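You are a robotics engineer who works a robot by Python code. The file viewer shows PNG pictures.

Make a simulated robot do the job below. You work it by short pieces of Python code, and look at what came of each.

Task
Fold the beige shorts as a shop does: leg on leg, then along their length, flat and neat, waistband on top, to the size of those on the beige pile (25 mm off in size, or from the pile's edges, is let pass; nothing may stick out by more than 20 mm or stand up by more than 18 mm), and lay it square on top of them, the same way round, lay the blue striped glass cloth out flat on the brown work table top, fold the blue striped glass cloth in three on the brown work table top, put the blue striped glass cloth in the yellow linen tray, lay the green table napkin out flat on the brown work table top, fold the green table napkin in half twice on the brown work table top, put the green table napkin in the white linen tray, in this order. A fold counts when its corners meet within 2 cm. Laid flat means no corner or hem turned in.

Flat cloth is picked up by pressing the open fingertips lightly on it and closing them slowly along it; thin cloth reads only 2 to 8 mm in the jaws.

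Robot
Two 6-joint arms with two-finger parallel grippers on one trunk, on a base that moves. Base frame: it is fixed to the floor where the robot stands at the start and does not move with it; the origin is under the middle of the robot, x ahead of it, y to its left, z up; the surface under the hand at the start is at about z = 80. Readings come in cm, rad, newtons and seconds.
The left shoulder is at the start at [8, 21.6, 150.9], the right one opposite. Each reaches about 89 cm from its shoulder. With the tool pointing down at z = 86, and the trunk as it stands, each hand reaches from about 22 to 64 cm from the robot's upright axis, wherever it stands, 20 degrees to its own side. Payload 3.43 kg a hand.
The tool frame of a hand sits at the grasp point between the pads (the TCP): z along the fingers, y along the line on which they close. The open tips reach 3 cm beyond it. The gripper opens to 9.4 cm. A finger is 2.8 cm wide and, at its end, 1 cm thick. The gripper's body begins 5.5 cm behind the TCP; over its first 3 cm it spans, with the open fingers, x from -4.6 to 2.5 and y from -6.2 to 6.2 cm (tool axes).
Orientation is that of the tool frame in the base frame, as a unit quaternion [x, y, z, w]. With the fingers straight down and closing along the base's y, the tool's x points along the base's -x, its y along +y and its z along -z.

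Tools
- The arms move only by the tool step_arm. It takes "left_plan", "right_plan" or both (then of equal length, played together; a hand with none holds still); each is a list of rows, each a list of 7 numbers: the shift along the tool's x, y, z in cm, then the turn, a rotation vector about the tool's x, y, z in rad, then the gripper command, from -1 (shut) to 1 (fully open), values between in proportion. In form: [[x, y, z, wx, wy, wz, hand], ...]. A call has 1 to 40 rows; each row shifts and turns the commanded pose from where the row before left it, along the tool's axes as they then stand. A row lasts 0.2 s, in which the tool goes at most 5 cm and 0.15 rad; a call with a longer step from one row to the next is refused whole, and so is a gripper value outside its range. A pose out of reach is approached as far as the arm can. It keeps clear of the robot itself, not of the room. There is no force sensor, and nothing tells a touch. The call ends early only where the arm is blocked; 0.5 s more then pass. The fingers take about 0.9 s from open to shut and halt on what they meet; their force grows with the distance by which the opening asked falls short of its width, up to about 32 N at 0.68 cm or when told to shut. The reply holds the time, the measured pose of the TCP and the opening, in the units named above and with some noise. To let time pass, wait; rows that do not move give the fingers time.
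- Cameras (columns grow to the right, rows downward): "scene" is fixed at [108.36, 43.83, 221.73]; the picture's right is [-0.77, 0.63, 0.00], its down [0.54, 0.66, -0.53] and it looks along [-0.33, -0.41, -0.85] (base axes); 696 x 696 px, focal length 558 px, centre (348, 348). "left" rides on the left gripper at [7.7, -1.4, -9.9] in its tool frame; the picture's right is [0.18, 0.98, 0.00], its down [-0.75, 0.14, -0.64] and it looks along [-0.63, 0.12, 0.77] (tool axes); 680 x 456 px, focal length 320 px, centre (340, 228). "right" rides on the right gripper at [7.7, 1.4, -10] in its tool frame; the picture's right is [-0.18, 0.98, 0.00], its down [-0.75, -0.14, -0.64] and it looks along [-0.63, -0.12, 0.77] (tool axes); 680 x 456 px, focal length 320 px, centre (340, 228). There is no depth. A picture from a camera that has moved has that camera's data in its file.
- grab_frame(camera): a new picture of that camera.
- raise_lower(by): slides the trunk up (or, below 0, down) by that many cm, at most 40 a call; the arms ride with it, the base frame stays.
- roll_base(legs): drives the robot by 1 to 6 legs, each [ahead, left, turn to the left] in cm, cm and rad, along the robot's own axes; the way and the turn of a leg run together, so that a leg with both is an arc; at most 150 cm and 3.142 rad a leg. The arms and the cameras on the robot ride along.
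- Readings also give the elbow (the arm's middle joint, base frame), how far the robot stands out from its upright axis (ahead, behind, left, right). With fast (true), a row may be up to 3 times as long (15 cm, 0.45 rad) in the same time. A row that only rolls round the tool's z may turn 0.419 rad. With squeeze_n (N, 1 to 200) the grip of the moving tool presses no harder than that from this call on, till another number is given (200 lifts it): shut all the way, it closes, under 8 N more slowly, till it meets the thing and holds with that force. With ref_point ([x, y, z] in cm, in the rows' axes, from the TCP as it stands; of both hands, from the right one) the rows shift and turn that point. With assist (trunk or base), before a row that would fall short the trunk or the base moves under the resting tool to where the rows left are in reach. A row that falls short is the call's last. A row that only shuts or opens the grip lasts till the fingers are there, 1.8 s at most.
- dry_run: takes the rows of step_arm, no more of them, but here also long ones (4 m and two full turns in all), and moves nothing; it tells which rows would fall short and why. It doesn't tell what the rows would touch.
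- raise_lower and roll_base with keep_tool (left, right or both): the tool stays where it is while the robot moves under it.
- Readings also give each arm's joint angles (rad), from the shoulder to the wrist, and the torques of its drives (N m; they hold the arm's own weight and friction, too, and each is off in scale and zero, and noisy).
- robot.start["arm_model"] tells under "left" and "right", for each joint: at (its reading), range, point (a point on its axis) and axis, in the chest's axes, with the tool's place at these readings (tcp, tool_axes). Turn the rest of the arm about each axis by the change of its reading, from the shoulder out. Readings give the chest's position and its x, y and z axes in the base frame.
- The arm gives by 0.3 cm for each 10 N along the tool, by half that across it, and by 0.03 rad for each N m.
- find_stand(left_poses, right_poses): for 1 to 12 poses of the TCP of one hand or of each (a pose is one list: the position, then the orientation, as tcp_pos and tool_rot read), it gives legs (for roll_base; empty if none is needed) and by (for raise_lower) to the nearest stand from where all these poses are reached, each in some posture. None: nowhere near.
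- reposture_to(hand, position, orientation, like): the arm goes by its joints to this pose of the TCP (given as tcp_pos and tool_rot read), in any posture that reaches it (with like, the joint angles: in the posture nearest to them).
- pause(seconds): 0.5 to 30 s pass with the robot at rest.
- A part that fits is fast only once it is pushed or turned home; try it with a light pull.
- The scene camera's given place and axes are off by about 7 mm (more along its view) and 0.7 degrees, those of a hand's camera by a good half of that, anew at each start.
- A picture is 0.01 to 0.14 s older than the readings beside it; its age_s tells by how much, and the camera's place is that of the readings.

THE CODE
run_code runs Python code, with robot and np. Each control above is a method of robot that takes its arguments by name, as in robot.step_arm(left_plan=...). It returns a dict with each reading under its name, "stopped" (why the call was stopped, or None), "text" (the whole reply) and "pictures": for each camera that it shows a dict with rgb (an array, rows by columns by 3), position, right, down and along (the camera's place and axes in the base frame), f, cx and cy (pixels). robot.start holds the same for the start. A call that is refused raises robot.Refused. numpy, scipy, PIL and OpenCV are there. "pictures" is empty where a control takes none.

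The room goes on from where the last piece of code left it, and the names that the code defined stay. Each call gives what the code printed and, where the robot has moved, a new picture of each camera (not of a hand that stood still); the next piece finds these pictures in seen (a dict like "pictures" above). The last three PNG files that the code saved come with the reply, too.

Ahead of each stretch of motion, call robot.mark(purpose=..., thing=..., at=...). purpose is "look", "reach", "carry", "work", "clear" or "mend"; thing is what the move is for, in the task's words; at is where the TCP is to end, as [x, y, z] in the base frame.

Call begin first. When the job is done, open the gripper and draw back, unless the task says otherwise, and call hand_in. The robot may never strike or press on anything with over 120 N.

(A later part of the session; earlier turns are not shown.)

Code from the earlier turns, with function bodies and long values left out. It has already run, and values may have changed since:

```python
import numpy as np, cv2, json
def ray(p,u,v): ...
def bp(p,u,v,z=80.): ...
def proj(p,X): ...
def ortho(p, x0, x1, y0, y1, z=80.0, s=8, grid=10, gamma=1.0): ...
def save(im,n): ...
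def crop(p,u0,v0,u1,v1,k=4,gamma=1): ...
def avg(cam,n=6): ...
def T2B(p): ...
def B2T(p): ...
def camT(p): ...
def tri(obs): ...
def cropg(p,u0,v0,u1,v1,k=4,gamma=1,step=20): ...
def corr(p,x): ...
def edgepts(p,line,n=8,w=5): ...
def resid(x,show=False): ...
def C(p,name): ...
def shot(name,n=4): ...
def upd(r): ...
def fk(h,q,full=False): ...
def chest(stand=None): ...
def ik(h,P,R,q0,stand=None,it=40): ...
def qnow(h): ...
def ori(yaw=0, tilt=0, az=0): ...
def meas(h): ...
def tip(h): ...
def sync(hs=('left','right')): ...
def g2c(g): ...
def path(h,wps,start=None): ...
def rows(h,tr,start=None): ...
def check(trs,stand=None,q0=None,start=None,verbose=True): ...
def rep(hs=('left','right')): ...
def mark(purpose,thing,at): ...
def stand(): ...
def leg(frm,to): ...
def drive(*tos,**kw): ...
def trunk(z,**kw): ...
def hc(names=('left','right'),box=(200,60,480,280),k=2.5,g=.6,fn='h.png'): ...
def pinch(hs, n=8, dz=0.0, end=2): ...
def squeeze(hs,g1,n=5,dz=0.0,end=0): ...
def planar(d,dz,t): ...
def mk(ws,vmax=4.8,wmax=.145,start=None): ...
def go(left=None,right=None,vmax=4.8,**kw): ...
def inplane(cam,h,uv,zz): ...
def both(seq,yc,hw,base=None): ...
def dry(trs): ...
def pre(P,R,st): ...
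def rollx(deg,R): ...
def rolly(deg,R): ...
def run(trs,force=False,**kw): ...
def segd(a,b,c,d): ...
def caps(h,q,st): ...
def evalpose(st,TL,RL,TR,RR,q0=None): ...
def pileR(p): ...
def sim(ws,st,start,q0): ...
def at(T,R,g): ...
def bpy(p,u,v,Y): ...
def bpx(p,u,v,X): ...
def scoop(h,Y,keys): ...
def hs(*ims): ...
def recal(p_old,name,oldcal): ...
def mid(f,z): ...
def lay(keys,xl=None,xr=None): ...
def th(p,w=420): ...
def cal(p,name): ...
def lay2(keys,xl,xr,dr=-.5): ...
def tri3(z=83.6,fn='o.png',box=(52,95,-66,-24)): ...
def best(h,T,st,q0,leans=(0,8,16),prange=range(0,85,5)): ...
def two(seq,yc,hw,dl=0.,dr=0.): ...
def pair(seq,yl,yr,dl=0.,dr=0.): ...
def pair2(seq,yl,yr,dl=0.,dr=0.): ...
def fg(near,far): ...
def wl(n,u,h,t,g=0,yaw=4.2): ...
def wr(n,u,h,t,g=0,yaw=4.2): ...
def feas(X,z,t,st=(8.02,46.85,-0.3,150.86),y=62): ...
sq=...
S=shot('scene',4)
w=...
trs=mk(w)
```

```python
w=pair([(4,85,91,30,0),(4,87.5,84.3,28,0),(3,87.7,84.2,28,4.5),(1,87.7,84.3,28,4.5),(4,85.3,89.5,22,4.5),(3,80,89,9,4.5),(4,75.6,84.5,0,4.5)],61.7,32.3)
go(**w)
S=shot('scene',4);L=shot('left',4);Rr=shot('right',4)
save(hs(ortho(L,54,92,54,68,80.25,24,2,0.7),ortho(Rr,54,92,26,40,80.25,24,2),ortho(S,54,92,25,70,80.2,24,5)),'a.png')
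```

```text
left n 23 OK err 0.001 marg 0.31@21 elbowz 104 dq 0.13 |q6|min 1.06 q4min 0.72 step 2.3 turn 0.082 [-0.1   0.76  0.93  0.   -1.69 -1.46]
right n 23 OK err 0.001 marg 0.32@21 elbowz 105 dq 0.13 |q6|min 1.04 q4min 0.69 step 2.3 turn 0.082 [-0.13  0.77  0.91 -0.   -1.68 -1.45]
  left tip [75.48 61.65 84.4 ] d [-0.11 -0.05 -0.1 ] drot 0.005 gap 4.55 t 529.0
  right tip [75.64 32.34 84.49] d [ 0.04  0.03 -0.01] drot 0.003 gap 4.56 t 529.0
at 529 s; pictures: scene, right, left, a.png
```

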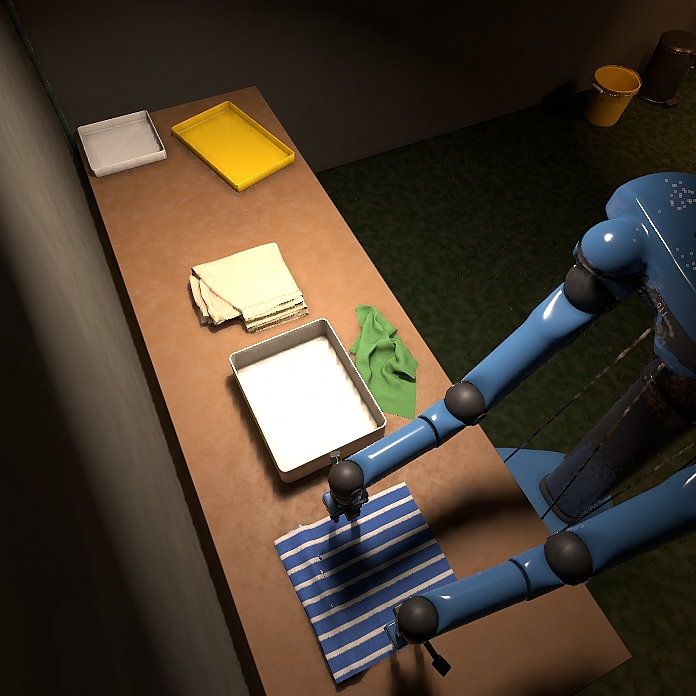

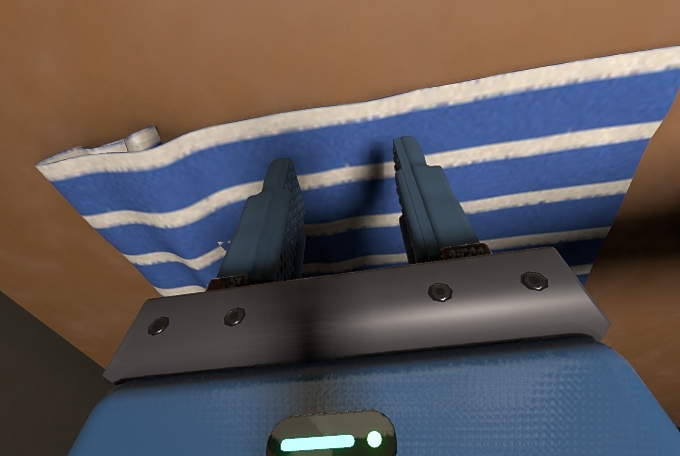

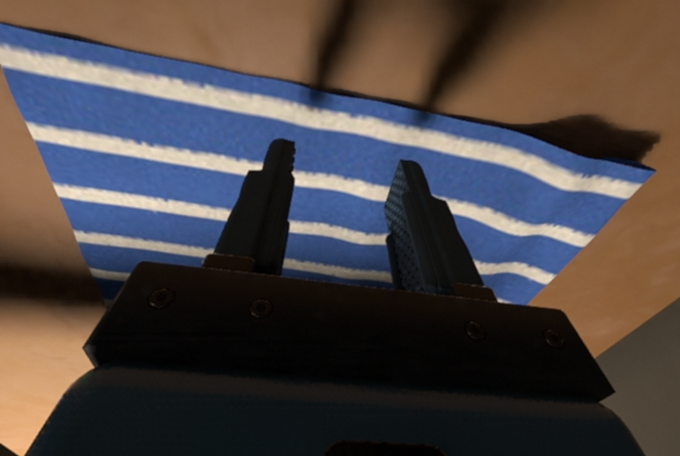

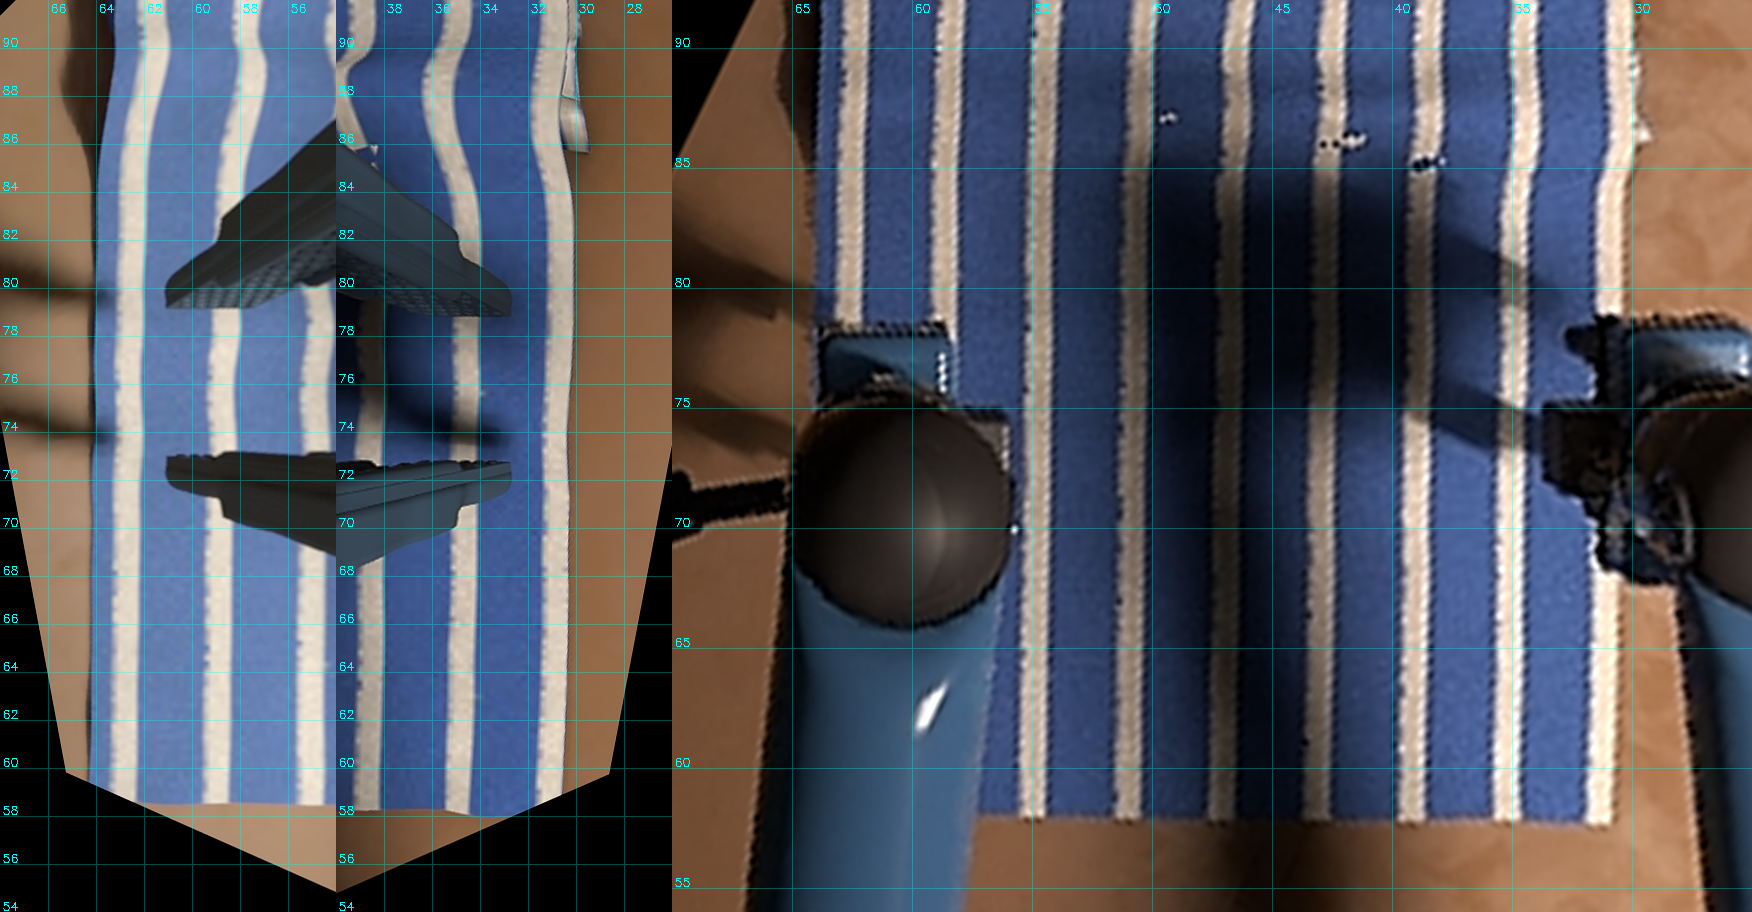

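```python
mark('reach','blue striped glass cloth',[75.9,62.2,83])
def pinch_rows(P,R,zc=79.92,g=4.5,up=.4,n0=3):
    P=np.array(P,float)
    return [(n0,np.r_[P,80.9],R,g),(2,np.r_[P,zc],R,g),(1,np.r_[P,zc-.02],R,g),(8,np.r_[P,zc+.06],R,.7),(1,np.r_[P,zc+.08],R,0),(3,np.r_[P,zc+.08+up],R,0)]
go(left=pinch_rows([75.9,62.2],ori(-90.8,0,0)),right=pinch_rows([75.35,32.15],ori(89.2,0,0)))
L=shot('left',4);Rr=shot('right',4)
save(hs(ortho(L,54,92,54,68,80.25,24,2,0.7),ortho(Rr,54,92,26,40,80.25,24,2)),'a.png')
save(hs(crop(L,280,100,420,220,5,0.6),crop(Rr,270,100,410,220,5)),'b.png')
```

```text
left n 18 OK err 0.001 marg 0.34@0 elbowz 108 dq 0.07 |q6|min 1.52 q4min 0.73 step 1.6 turn 0.006 [-0.1   0.79  0.75  0.   -1.54 -1.48]
right n 18 OK err 0.001 marg 0.35@0 elbowz 108 dq 0.05 |q6|min 1.53 q4min 0.75 step 1.6 turn 0.006 [-0.12  0.78  0.77 -0.   -1.55 -1.44]
  left tip [76.07 62.17 80.43] d [ 0.18 -0.02  0.03] drot 0.006 gap 0.19 t 535.6
  right tip [75.29 32.21 80.41] d [-0.06  0.05  0.01] drot 0.003 gap 0.26 t 535.6
at 536 s; pictures: scene, right, left, a.png, b.png
```

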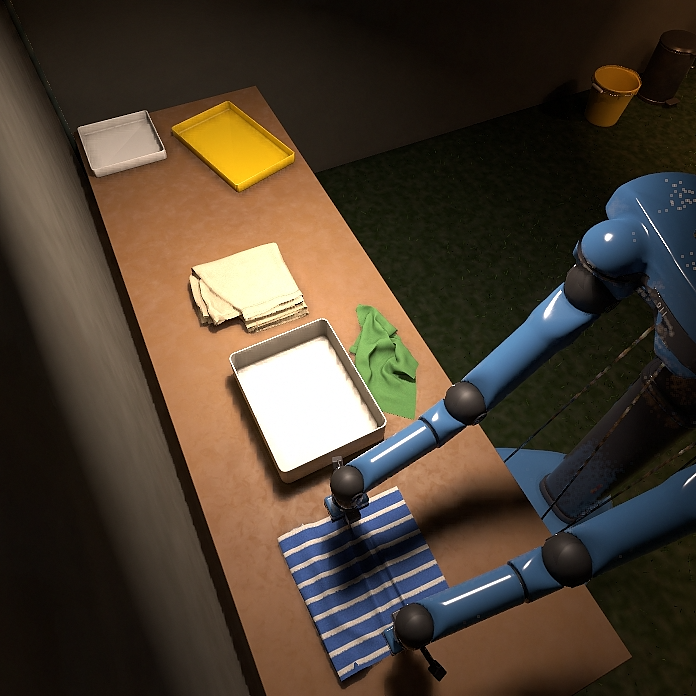

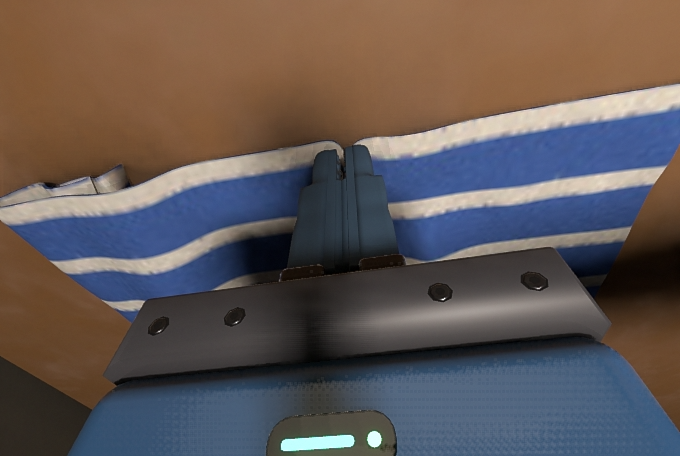

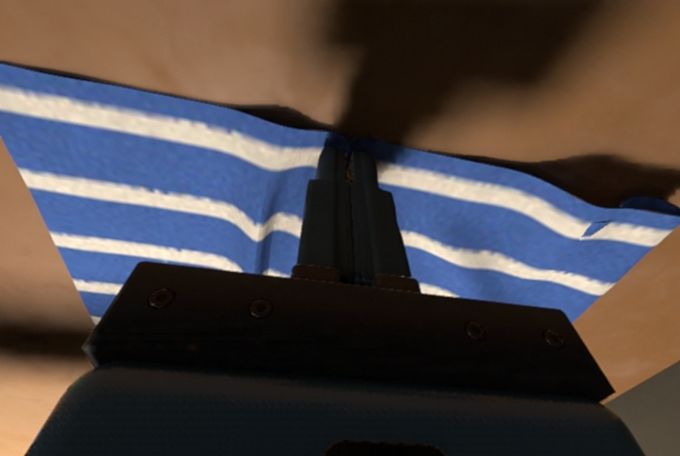

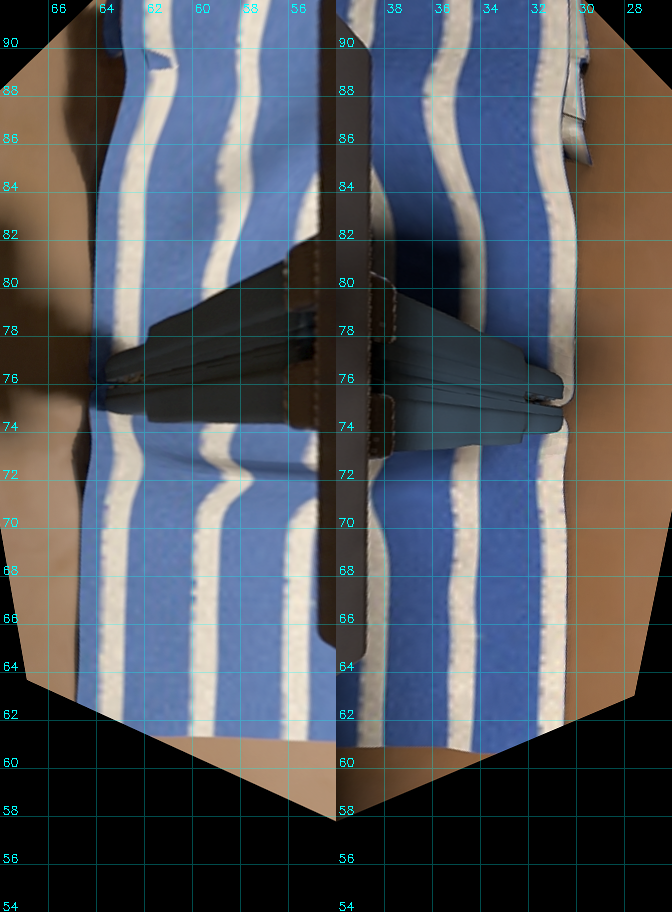

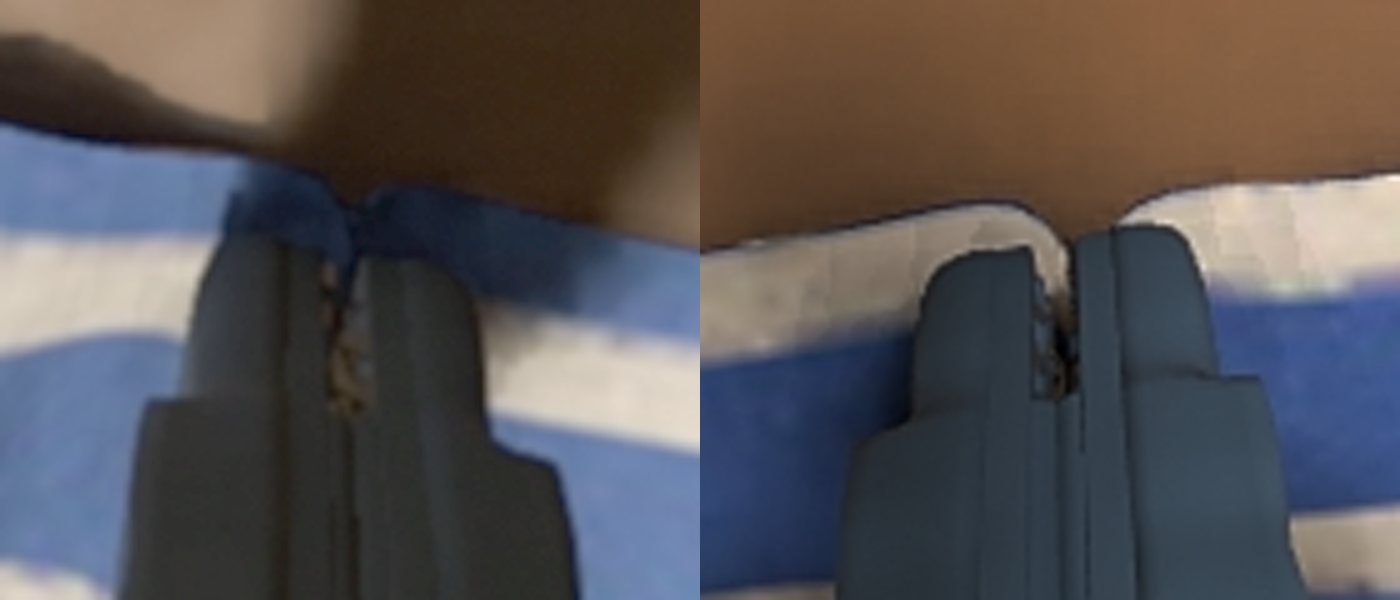

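```python
mark('work','blue striped glass cloth',[60,62.2,116])
go(left=[(5,[75.6,62.15,85.5],ori(-90,4,0),0)],right=[(5,[75.3,32.15,85.5],ori(90,4,0),0)])
L=shot('left',4);Rr=shot('right',4)
save(hs(crop(L,280,100,420,220,5,0.6),crop(Rr,270,100,410,220,5)),'b.png')
```

```text
left n 5 OK err 0.000 marg 0.30@4 elbowz 106 dq 0.09 |q6|min 1.56 q4min 0.80 step 1.5 turn 0.018 [-0.1   0.7   1.08 -0.01 -1.71 -1.47]
right n 5 OK err 0.001 marg 0.30@4 elbowz 106 dq 0.08 |q6|min 1.57 q4min 0.82 step 1.5 turn 0.018 [-0.13  0.7   1.07 -0.01 -1.7  -1.45]
  left tip [75.61 62.04 85.34] d [ 0.03 -0.09 -0.16] drot 0.010 gap 0.19 t 537.0
  right tip [75.14 32.14 85.41] d [-0.14 -0.01 -0.09] drot 0.009 gap 0.26 t 537.0
at 537 s; pictures: scene, right, left, b.png
```

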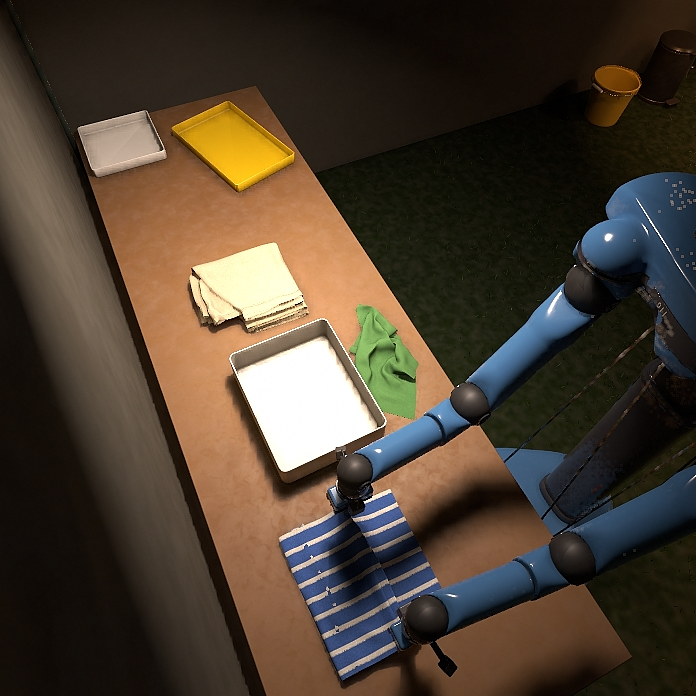

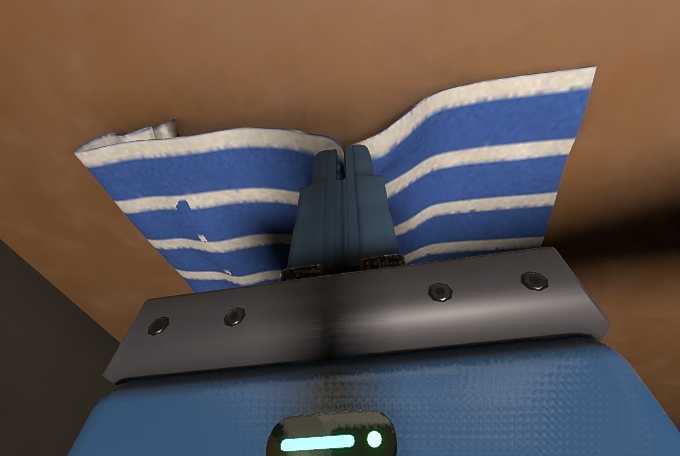

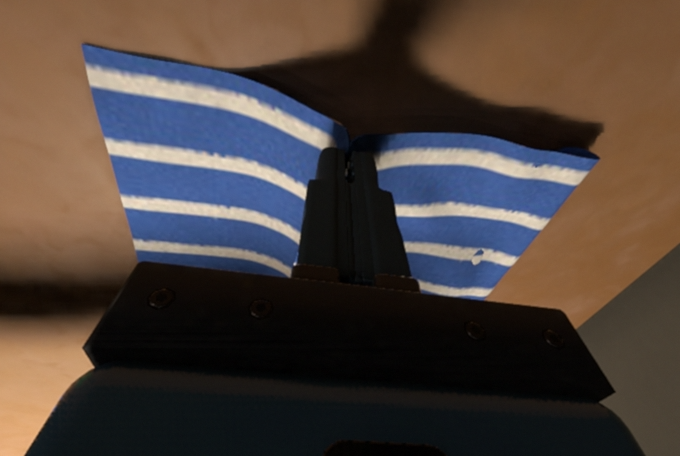

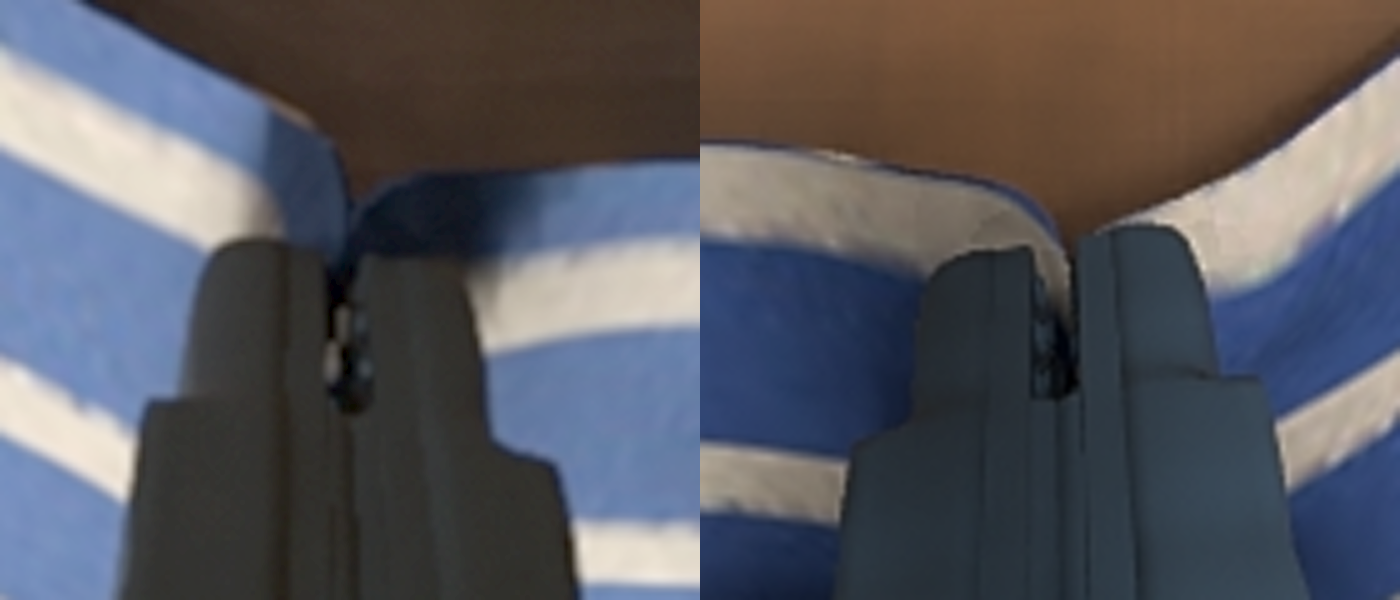

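```python
trunk(150.9);rep()
z0=tip('left')[2]
w=pair([(4,71,110,17,0),(4,63,113.2,27,0),(4,55,114.2,33,0)],62.15,32.1)
go(**w)
S=shot('scene',4);L=shot('left',4);Rr=shot('right',4)
save(crop(S,320,380,600,660,3,.7),'a.png')
```

```text
trunk 150.8 None
  left tip [ 75.58  62.16 104.55] d [0. 0. 0.] drot 0.000 gap 0.19 t 540.2
  right tip [ 75.2  32.1 104.7] d [0. 0. 0.] drot 0.000 gap 0.26 t 540.2
left n 12 OK err 0.001 marg 0.16@11 elbowz 114 dq 0.17 |q6|min 1.71 q4min 1.16 step 2.7 turn 0.068 [-0.22 -0.06  2.41 -0.13 -1.78 -1.4 ]
right n 12 OK err 0.001 marg 0.17@11 elbowz 114 dq 0.17 |q6|min 1.72 q4min 1.16 step 2.7 turn 0.068 [-0.27 -0.05  2.39 -0.14 -1.78 -1.38]
  left tip [ 54.95  62.03 114.27] d [-0.05 -0.12  0.06] drot 0.007 gap 0.19 t 543.4
  right tip [ 54.97  31.9  114.15] d [-0.04 -0.22 -0.06] drot 0.007 gap 0.26 t 543.4
at 545 s; pictures: scene, right, left, a.png
```

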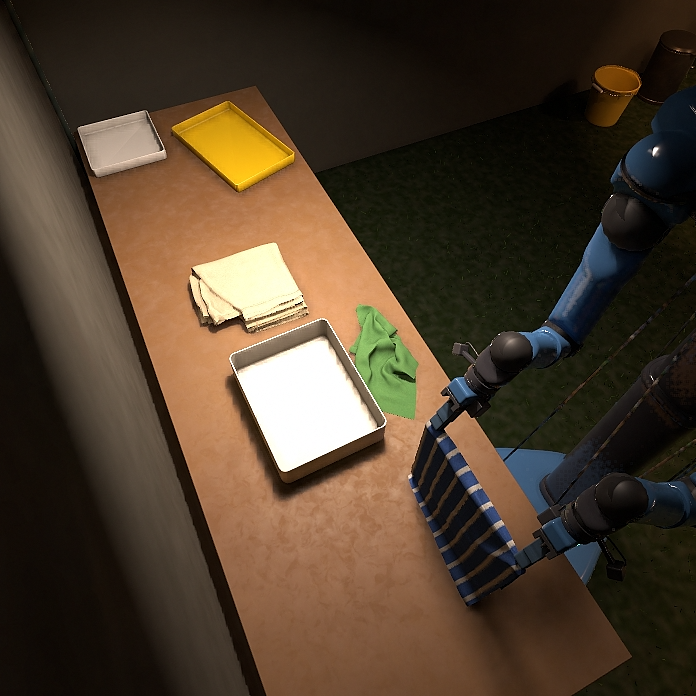

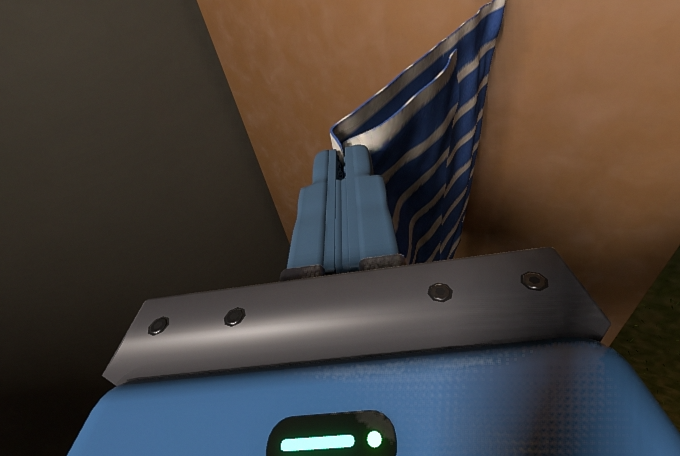

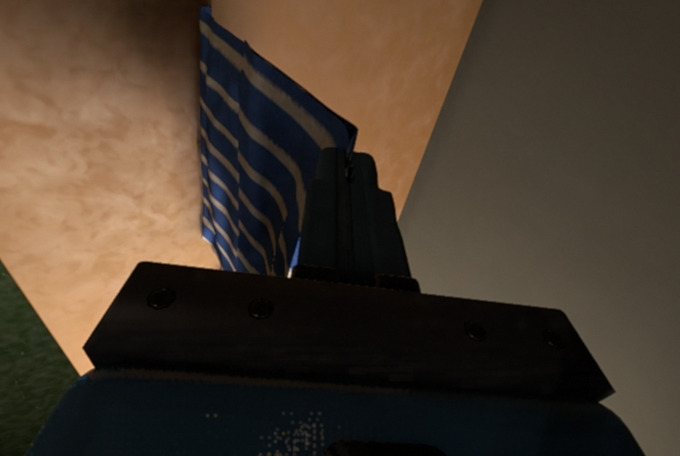

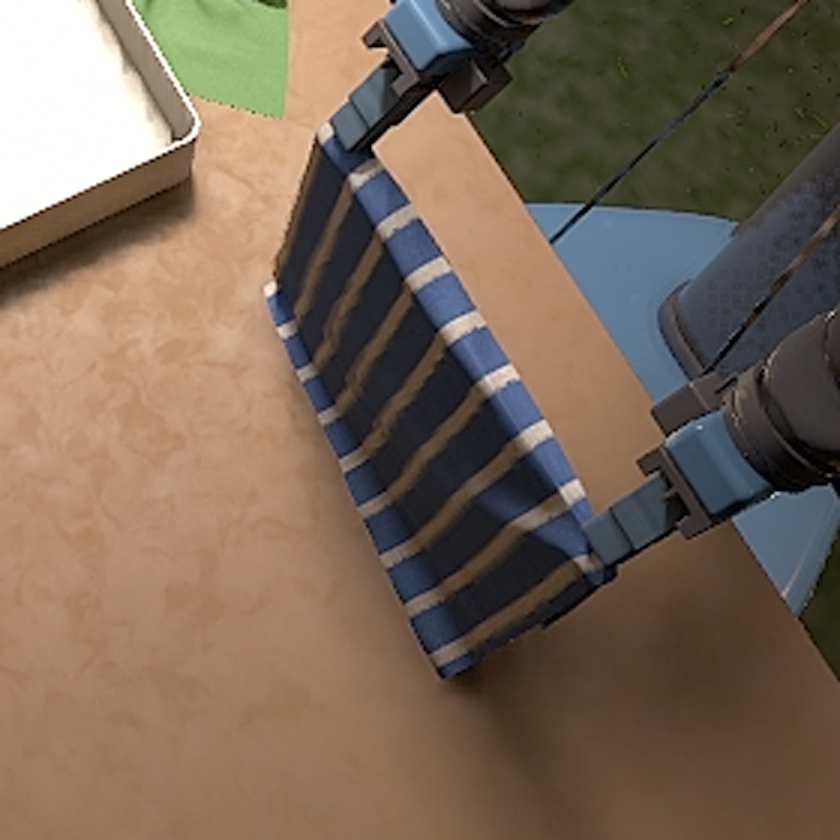

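```python
S=shot('scene',1);L=shot('left',1);Rr=shot('right',1)
save(hs(cropg(L,180,0,300,120,7,.55,10),cropg(Rr,410,0,530,120,7,.8,10)),'b.png');save(hs(cropg(S,395,440,455,510,10,.6,10),cropg(S,455,550,535,620,10,.5,10)),'a.png')
```

```text
at 545 s; pictures: b.png, a.png
```

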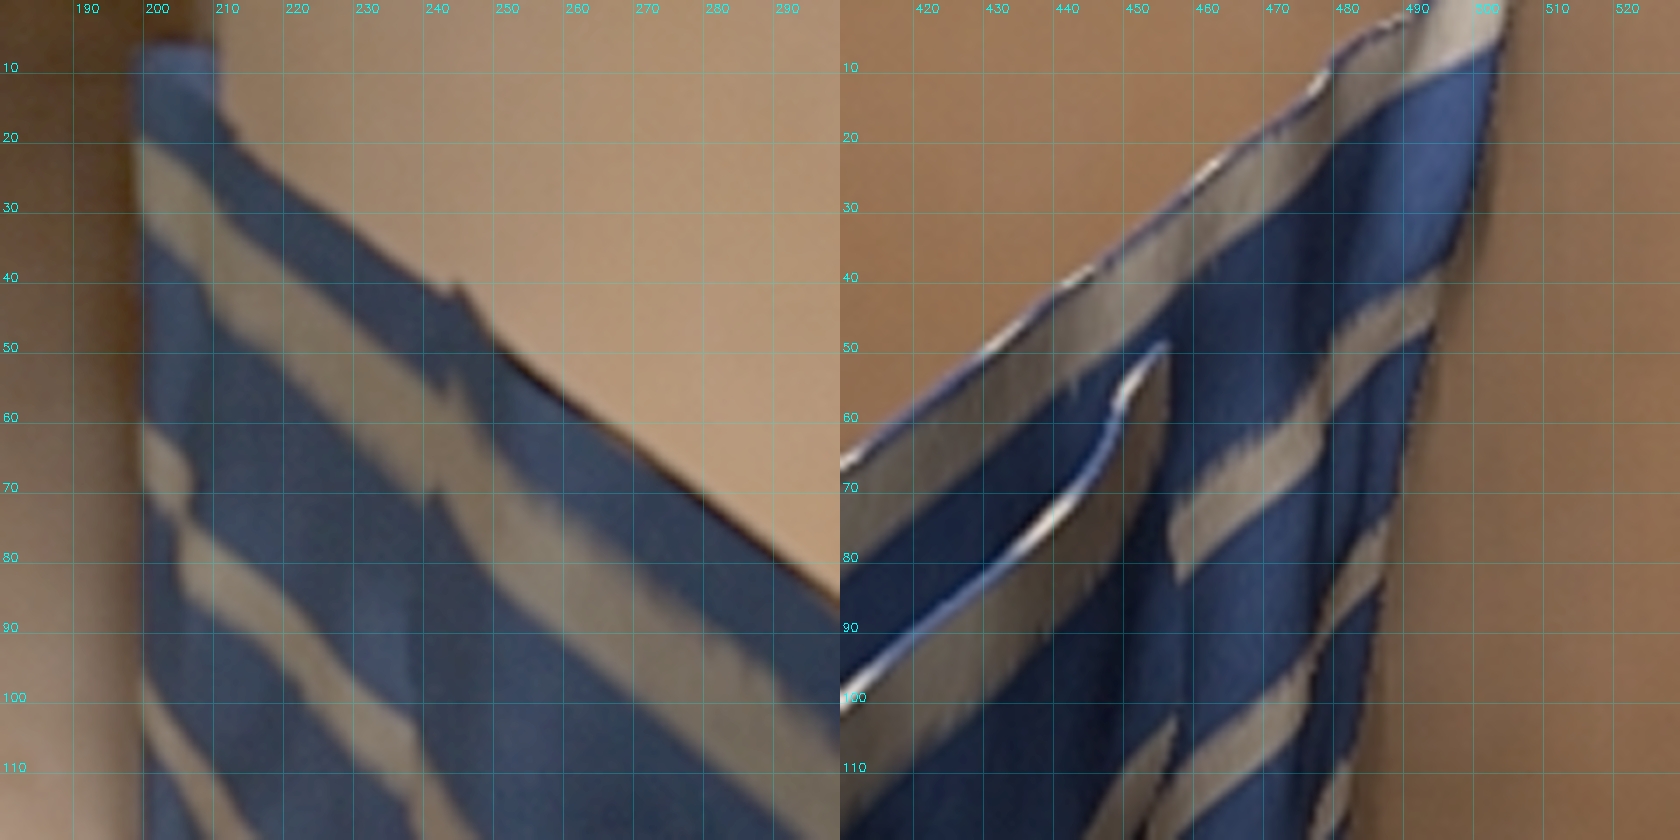

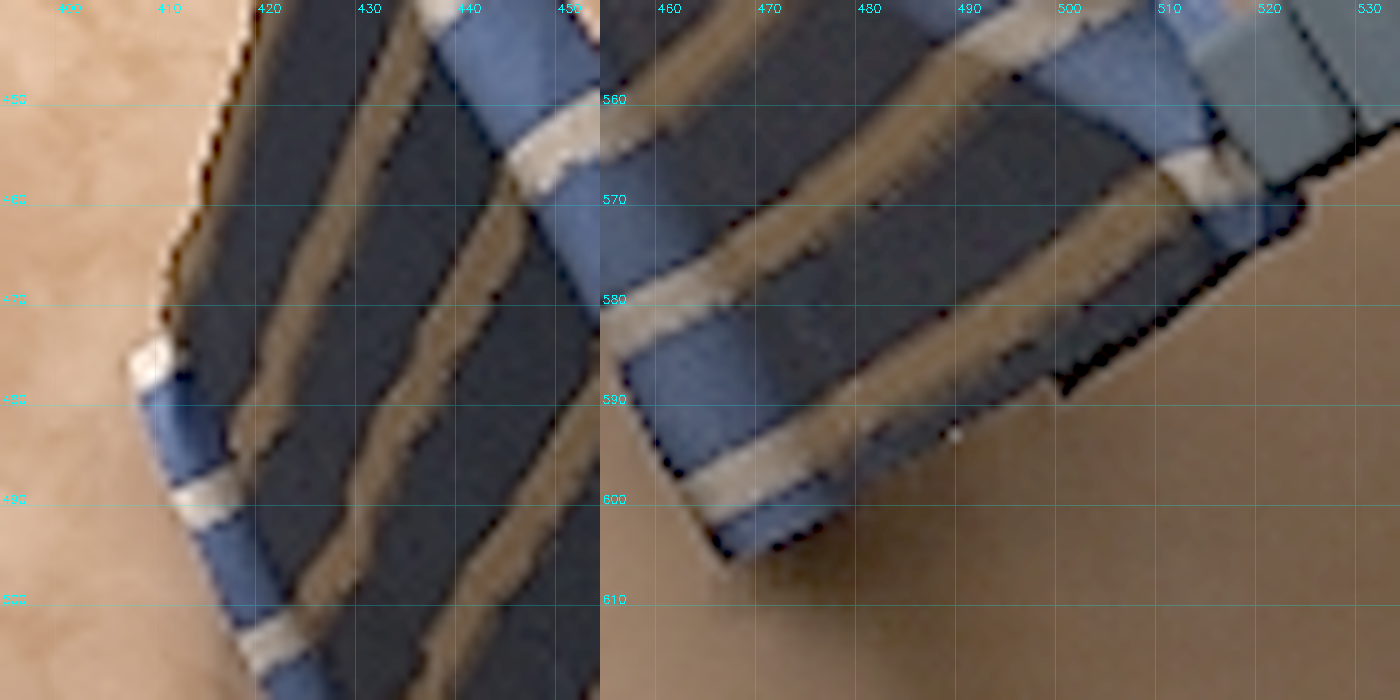

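```python
print('flapL',tri([(S,500.5,589),(L,245,40.5)]),'tailL',tri([(S,466.5,605.5),(L,210.5,6)]))
for z in(97,98,99,100):print(z,bp(Rr,456,49,z).round(2),bp(L,245,40.5,z).round(2))
for z in(80.2,81,82):print(z,bp(S,407.5,475,z).round(2),bp(S,466.5,605.5,z).round(2),bp(Rr,503,5,z).round(2),bp(L,198,8,z).round(2))
print(tip('left'),tip('right'))
```

```text
flapL (array([56.13, 64.03, 99.39]), array([0.02, 0.02])) tailL (array([59.23, 63.11, 80.76]), array([0.04, 0.04]))
97 [55.15 30.81 97.  ] [57.03 63.53 97.  ]
98 [54.84 30.55 98.  ] [56.66 63.75 98.  ]
99 [54.53 30.3  99.  ] [56.28 63.97 99.  ]
100 [ 54.22  30.05 100.  ] [ 55.9   64.19 100.  ]
80.2 [56.03 29.86 80.2 ] [59.07 63.05 80.2 ] [55.58 31.   80.2 ] [58.02 62.74 80.2 ]
81 [56.26 30.08 81.  ] [59.28 63.07 81.  ] [55.41 30.87 81.  ] [57.82 62.86 81.  ]
82 [56.54 30.34 82.  ] [59.54 63.1  82.  ] [55.21 30.71 82.  ] [57.56 63.02 82.  ]
[ 54.95284421  62.02697845 114.26844332] [ 54.96712329  31.90029961 114.14783585]
at 545 s; pictures: none, as the robot has not moved
```

```python
mark('work','blue striped glass cloth',[75,62.2,103])
go(**pair([(2,60,113.7,31,0),(2,66.5,112.8,28,0),(3,70.5,110.5,25,0)],62.2,32.1))
S=shot('scene',4);L=shot('left',4);Rr=shot('right',4)
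save(hs(crop(L,100,0,380,280,3,.7),crop(Rr,320,0,600,280,3)),'a.png')
```

```text
left n 7 OK err 0.000 marg 0.22@0 elbowz 115 dq 0.13 |q6|min 1.70 q4min 1.78 step 3.6 turn 0.026 [-0.13  0.35  1.78 -0.06 -1.7  -1.46]
right n 7 OK err 0.000 marg 0.22@0 elbowz 115 dq 0.13 |q6|min 1.69 q4min 1.76 step 3.6 turn 0.026 [-0.16  0.36  1.76 -0.07 -1.69 -1.44]
  left tip [ 70.46  62.11 110.55] d [-0.05 -0.1   0.04] drot 0.004 gap 0.19 t 547.0
  right tip [ 70.55  32.01 110.53] d [ 0.03 -0.11  0.02] drot 0.011 gap 0.26 t 547.0
at 548 s; pictures: scene, right, left, a.png
```

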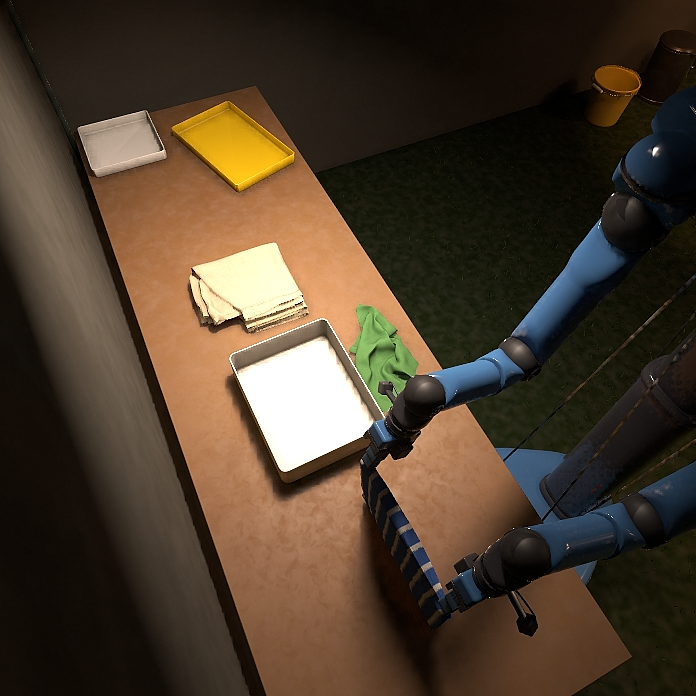

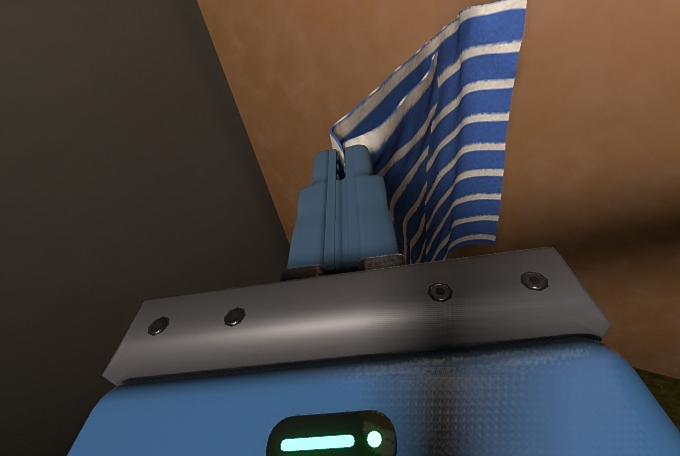

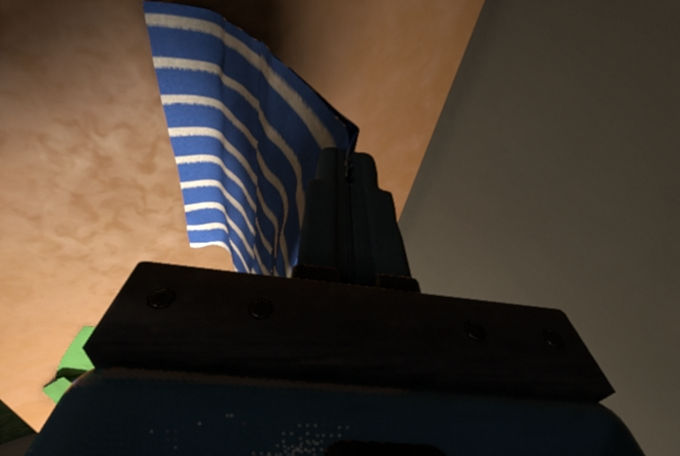

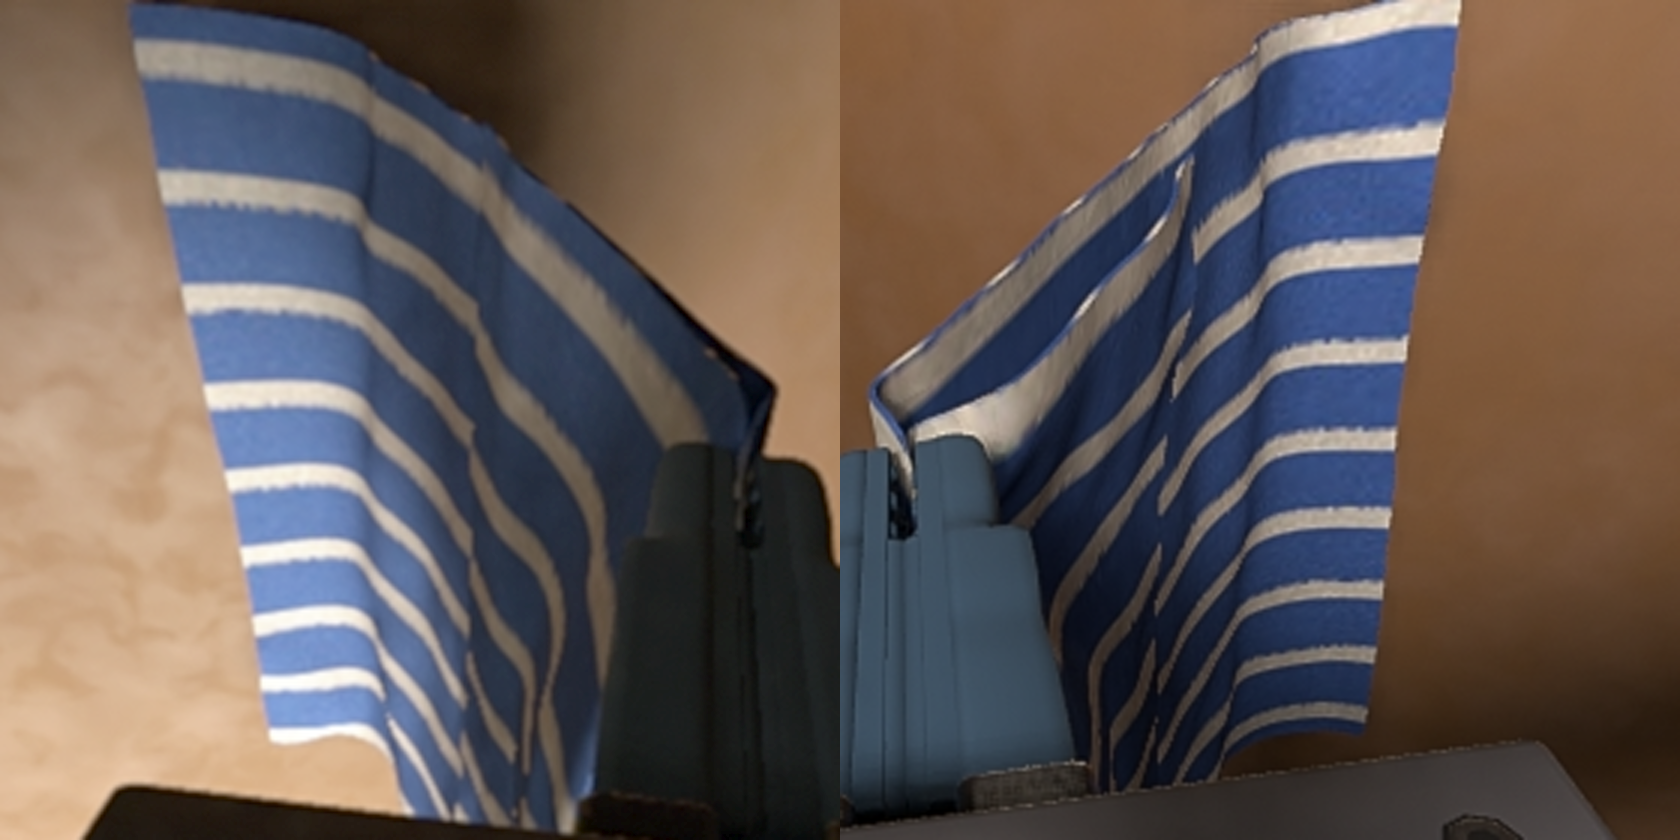

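```python
print(bp(L,144,1,80.25).round(2),bp(L,190,247,80.25).round(2),bp(Rr,526,0,80.25).round(2),bp(Rr,495,244,80.25).round(2))
print(tri([(L,144,1),(Rr,495,244)]),tri([(L,190,247),(Rr,526.5,-2)]))
```

```text
[63.6  63.47 80.25] [64.25 30.56 80.25] [64.41 30.51 80.25] [63.41 63.12 80.25]
(array([63.51, 63.42, 79.93]), array([0.1, 0.1])) (array([64.32, 30.38, 80.06]), array([0.07, 0.07]))
at 548 s; pictures: none, as the robot has not moved
```

```python
go(**pair([(3,74.8,106.3,23,0),(3,79,101.5,21,0),(4,81.6,97.0,21,0)],62.15,32.2,dl=-.3,dr=.3))
S=shot('scene',4);L=shot('left',4);Rr=shot('right',4)
save(hs(crop(L,100,0,380,280,3,.7),crop(Rr,320,0,600,280,3)),'a.png')
save(ortho(S,55,95,22,72,80.2,16,5),'b.png')
```

```text
left n 10 OK err 0.001 marg 0.33@0 elbowz 118 dq 0.13 |q6|min 1.14 q4min 0.82 step 2.4 turn 0.013 [-0.1   0.68  0.82 -0.04 -1.14 -1.45]
right n 10 OK err 0.001 marg 0.34@0 elbowz 118 dq 0.13 |q6|min 1.10 q4min 0.73 step 2.6 turn 0.013 [-0.13  0.73  0.73 -0.05 -1.1  -1.43]
  left tip [81.36 62.15 97.11] d [ 0.05 -0.01  0.11] drot 0.004 gap 0.19 t 550.2
  right tip [81.85 32.02 97.18] d [-0.07 -0.19  0.17] drot 0.008 gap 0.26 t 550.2
at 551 s; pictures: scene, right, left, a.png, b.png
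```

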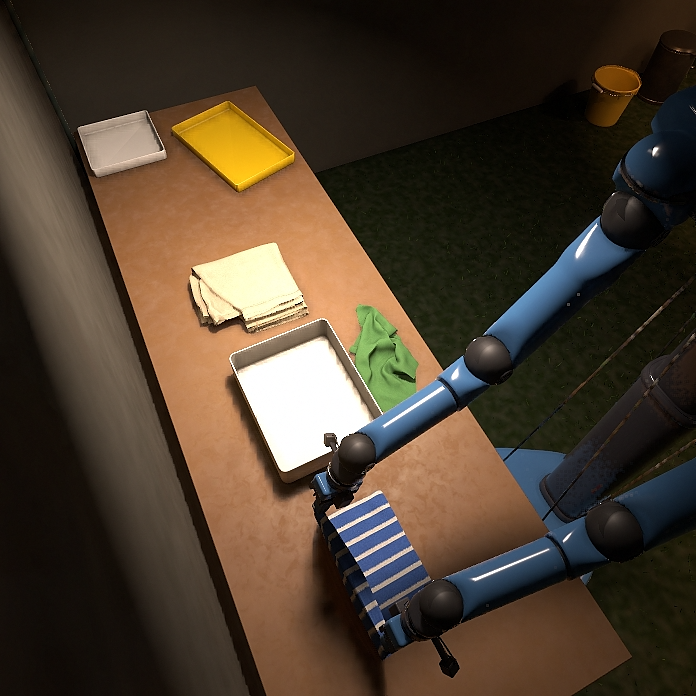

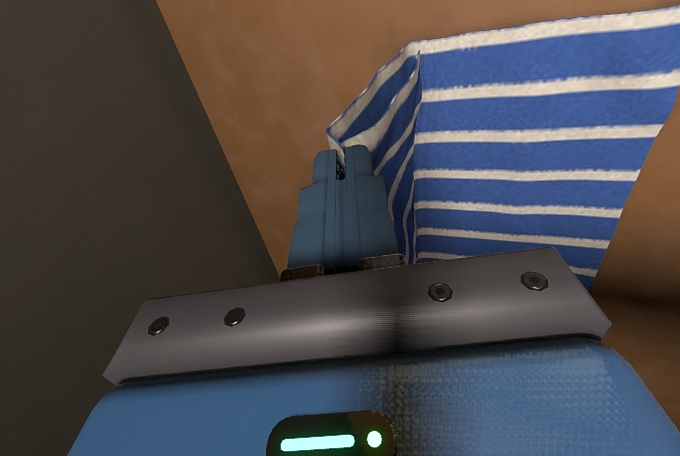

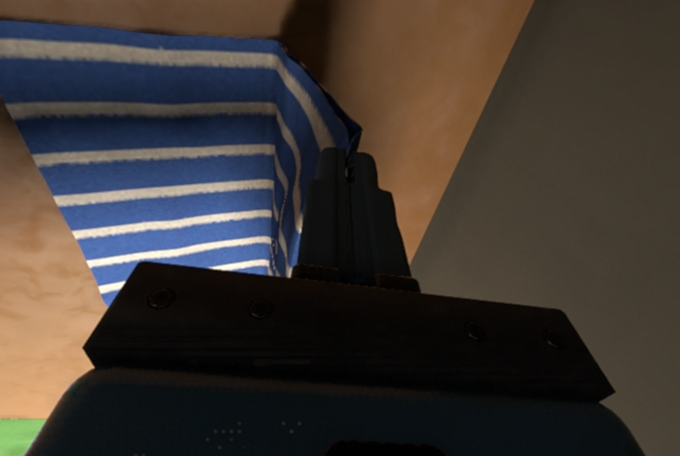

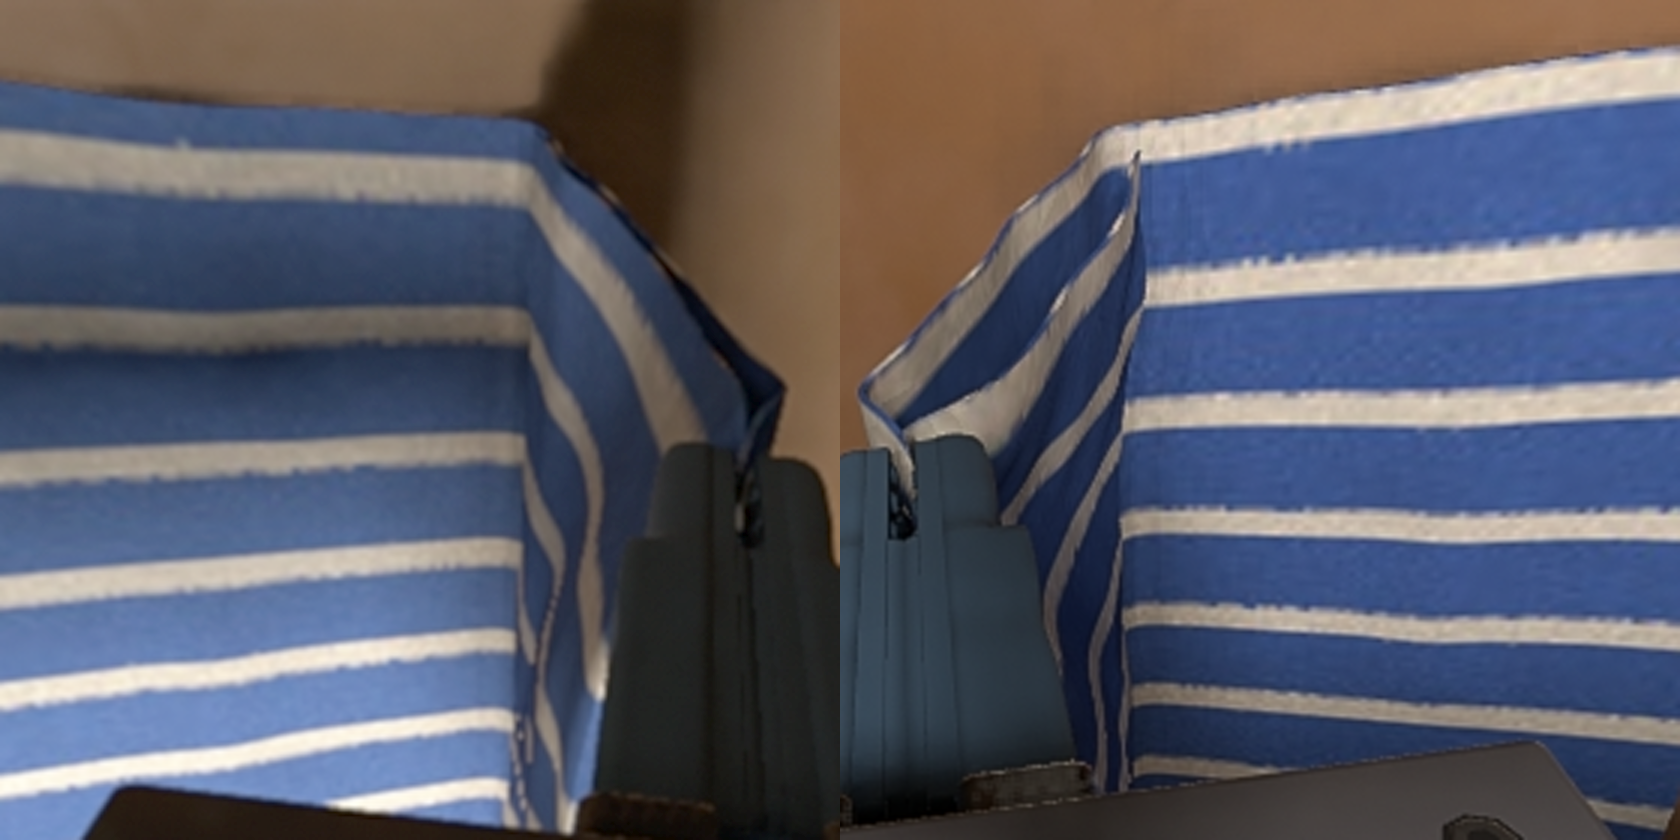

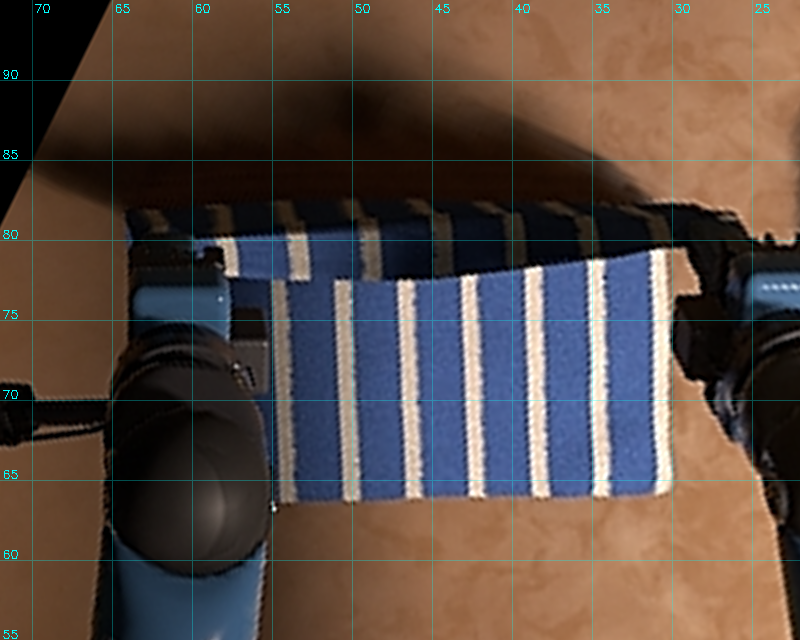

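```python
print([bp(Rr,419,50,z).round(1) for z in(81.5,82.2,83)],[bp(L,279,46,z).round(1) for z in(81.5,82.2,83)])
a=np.radians(1.3);eu=np.array([np.cos(a),np.sin(a),0])
pL=np.array([63.55,61.7,80.25]);pR=np.array([64.25,32.35,80.25])
def wl(n,u,h,t,g=0,dy=0): return (n,pL+u*eu+[0,dy,h],ori(-89,t,1),g)
def wr(n,u,h,t,g=0,dy=0): return (n,pR+u*eu+[0,dy,h],ori(91,t,1),g)
mark('work','blue striped glass cloth',pL+3*eu+[0,0,4])
sq=[(3,16.9,15.3,20),(3,14.3,14.0,19),(3,11.7,12.0,18),(3,9.6,9.9,18)]
go(left=[wl(*s,dy=.05) for s in sq],right=[wr(*s,dy=-.35) for s in sq])
S=shot('scene',4);L=shot('left',4);Rr=shot('right',4)
save(hs(crop(L,220,0,460,240,3.5,.6),crop(Rr,240,0,480,240,3.5)),'a.png')
```

```text
[array([81.2, 30.6, 81.5]), array([81. , 30.5, 82.2]), array([80.9, 30.3, 83. ])] [array([82. , 64. , 81.5]), array([81.8, 64.2, 82.2]), array([81.6, 64.3, 83. ])]
left n 12 OK err 0.001 marg 0.76@2 elbowz 120 dq 0.05 |q6|min 1.12 q4min 0.79 step 1.2 turn 0.009 [-0.12  0.45  1.01 -0.05 -1.15 -1.41]
right n 12 OK err 0.001 marg 0.66@2 elbowz 120 dq 0.06 |q6|min 1.07 q4min 0.69 step 1.2 turn 0.009 [-0.14  0.49  0.95 -0.04 -1.12 -1.44]
  left tip [73.46 62.09 90.08] d [ 0.3   0.13 -0.07] drot 0.007 gap 0.23 t 553.8
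  right tip [73.85 32.31 90.22] d [-0.01  0.09  0.07] drot 0.005 gap 0.26 t 553.8
at 554 s; pictures: scene, right, left, a.png
```

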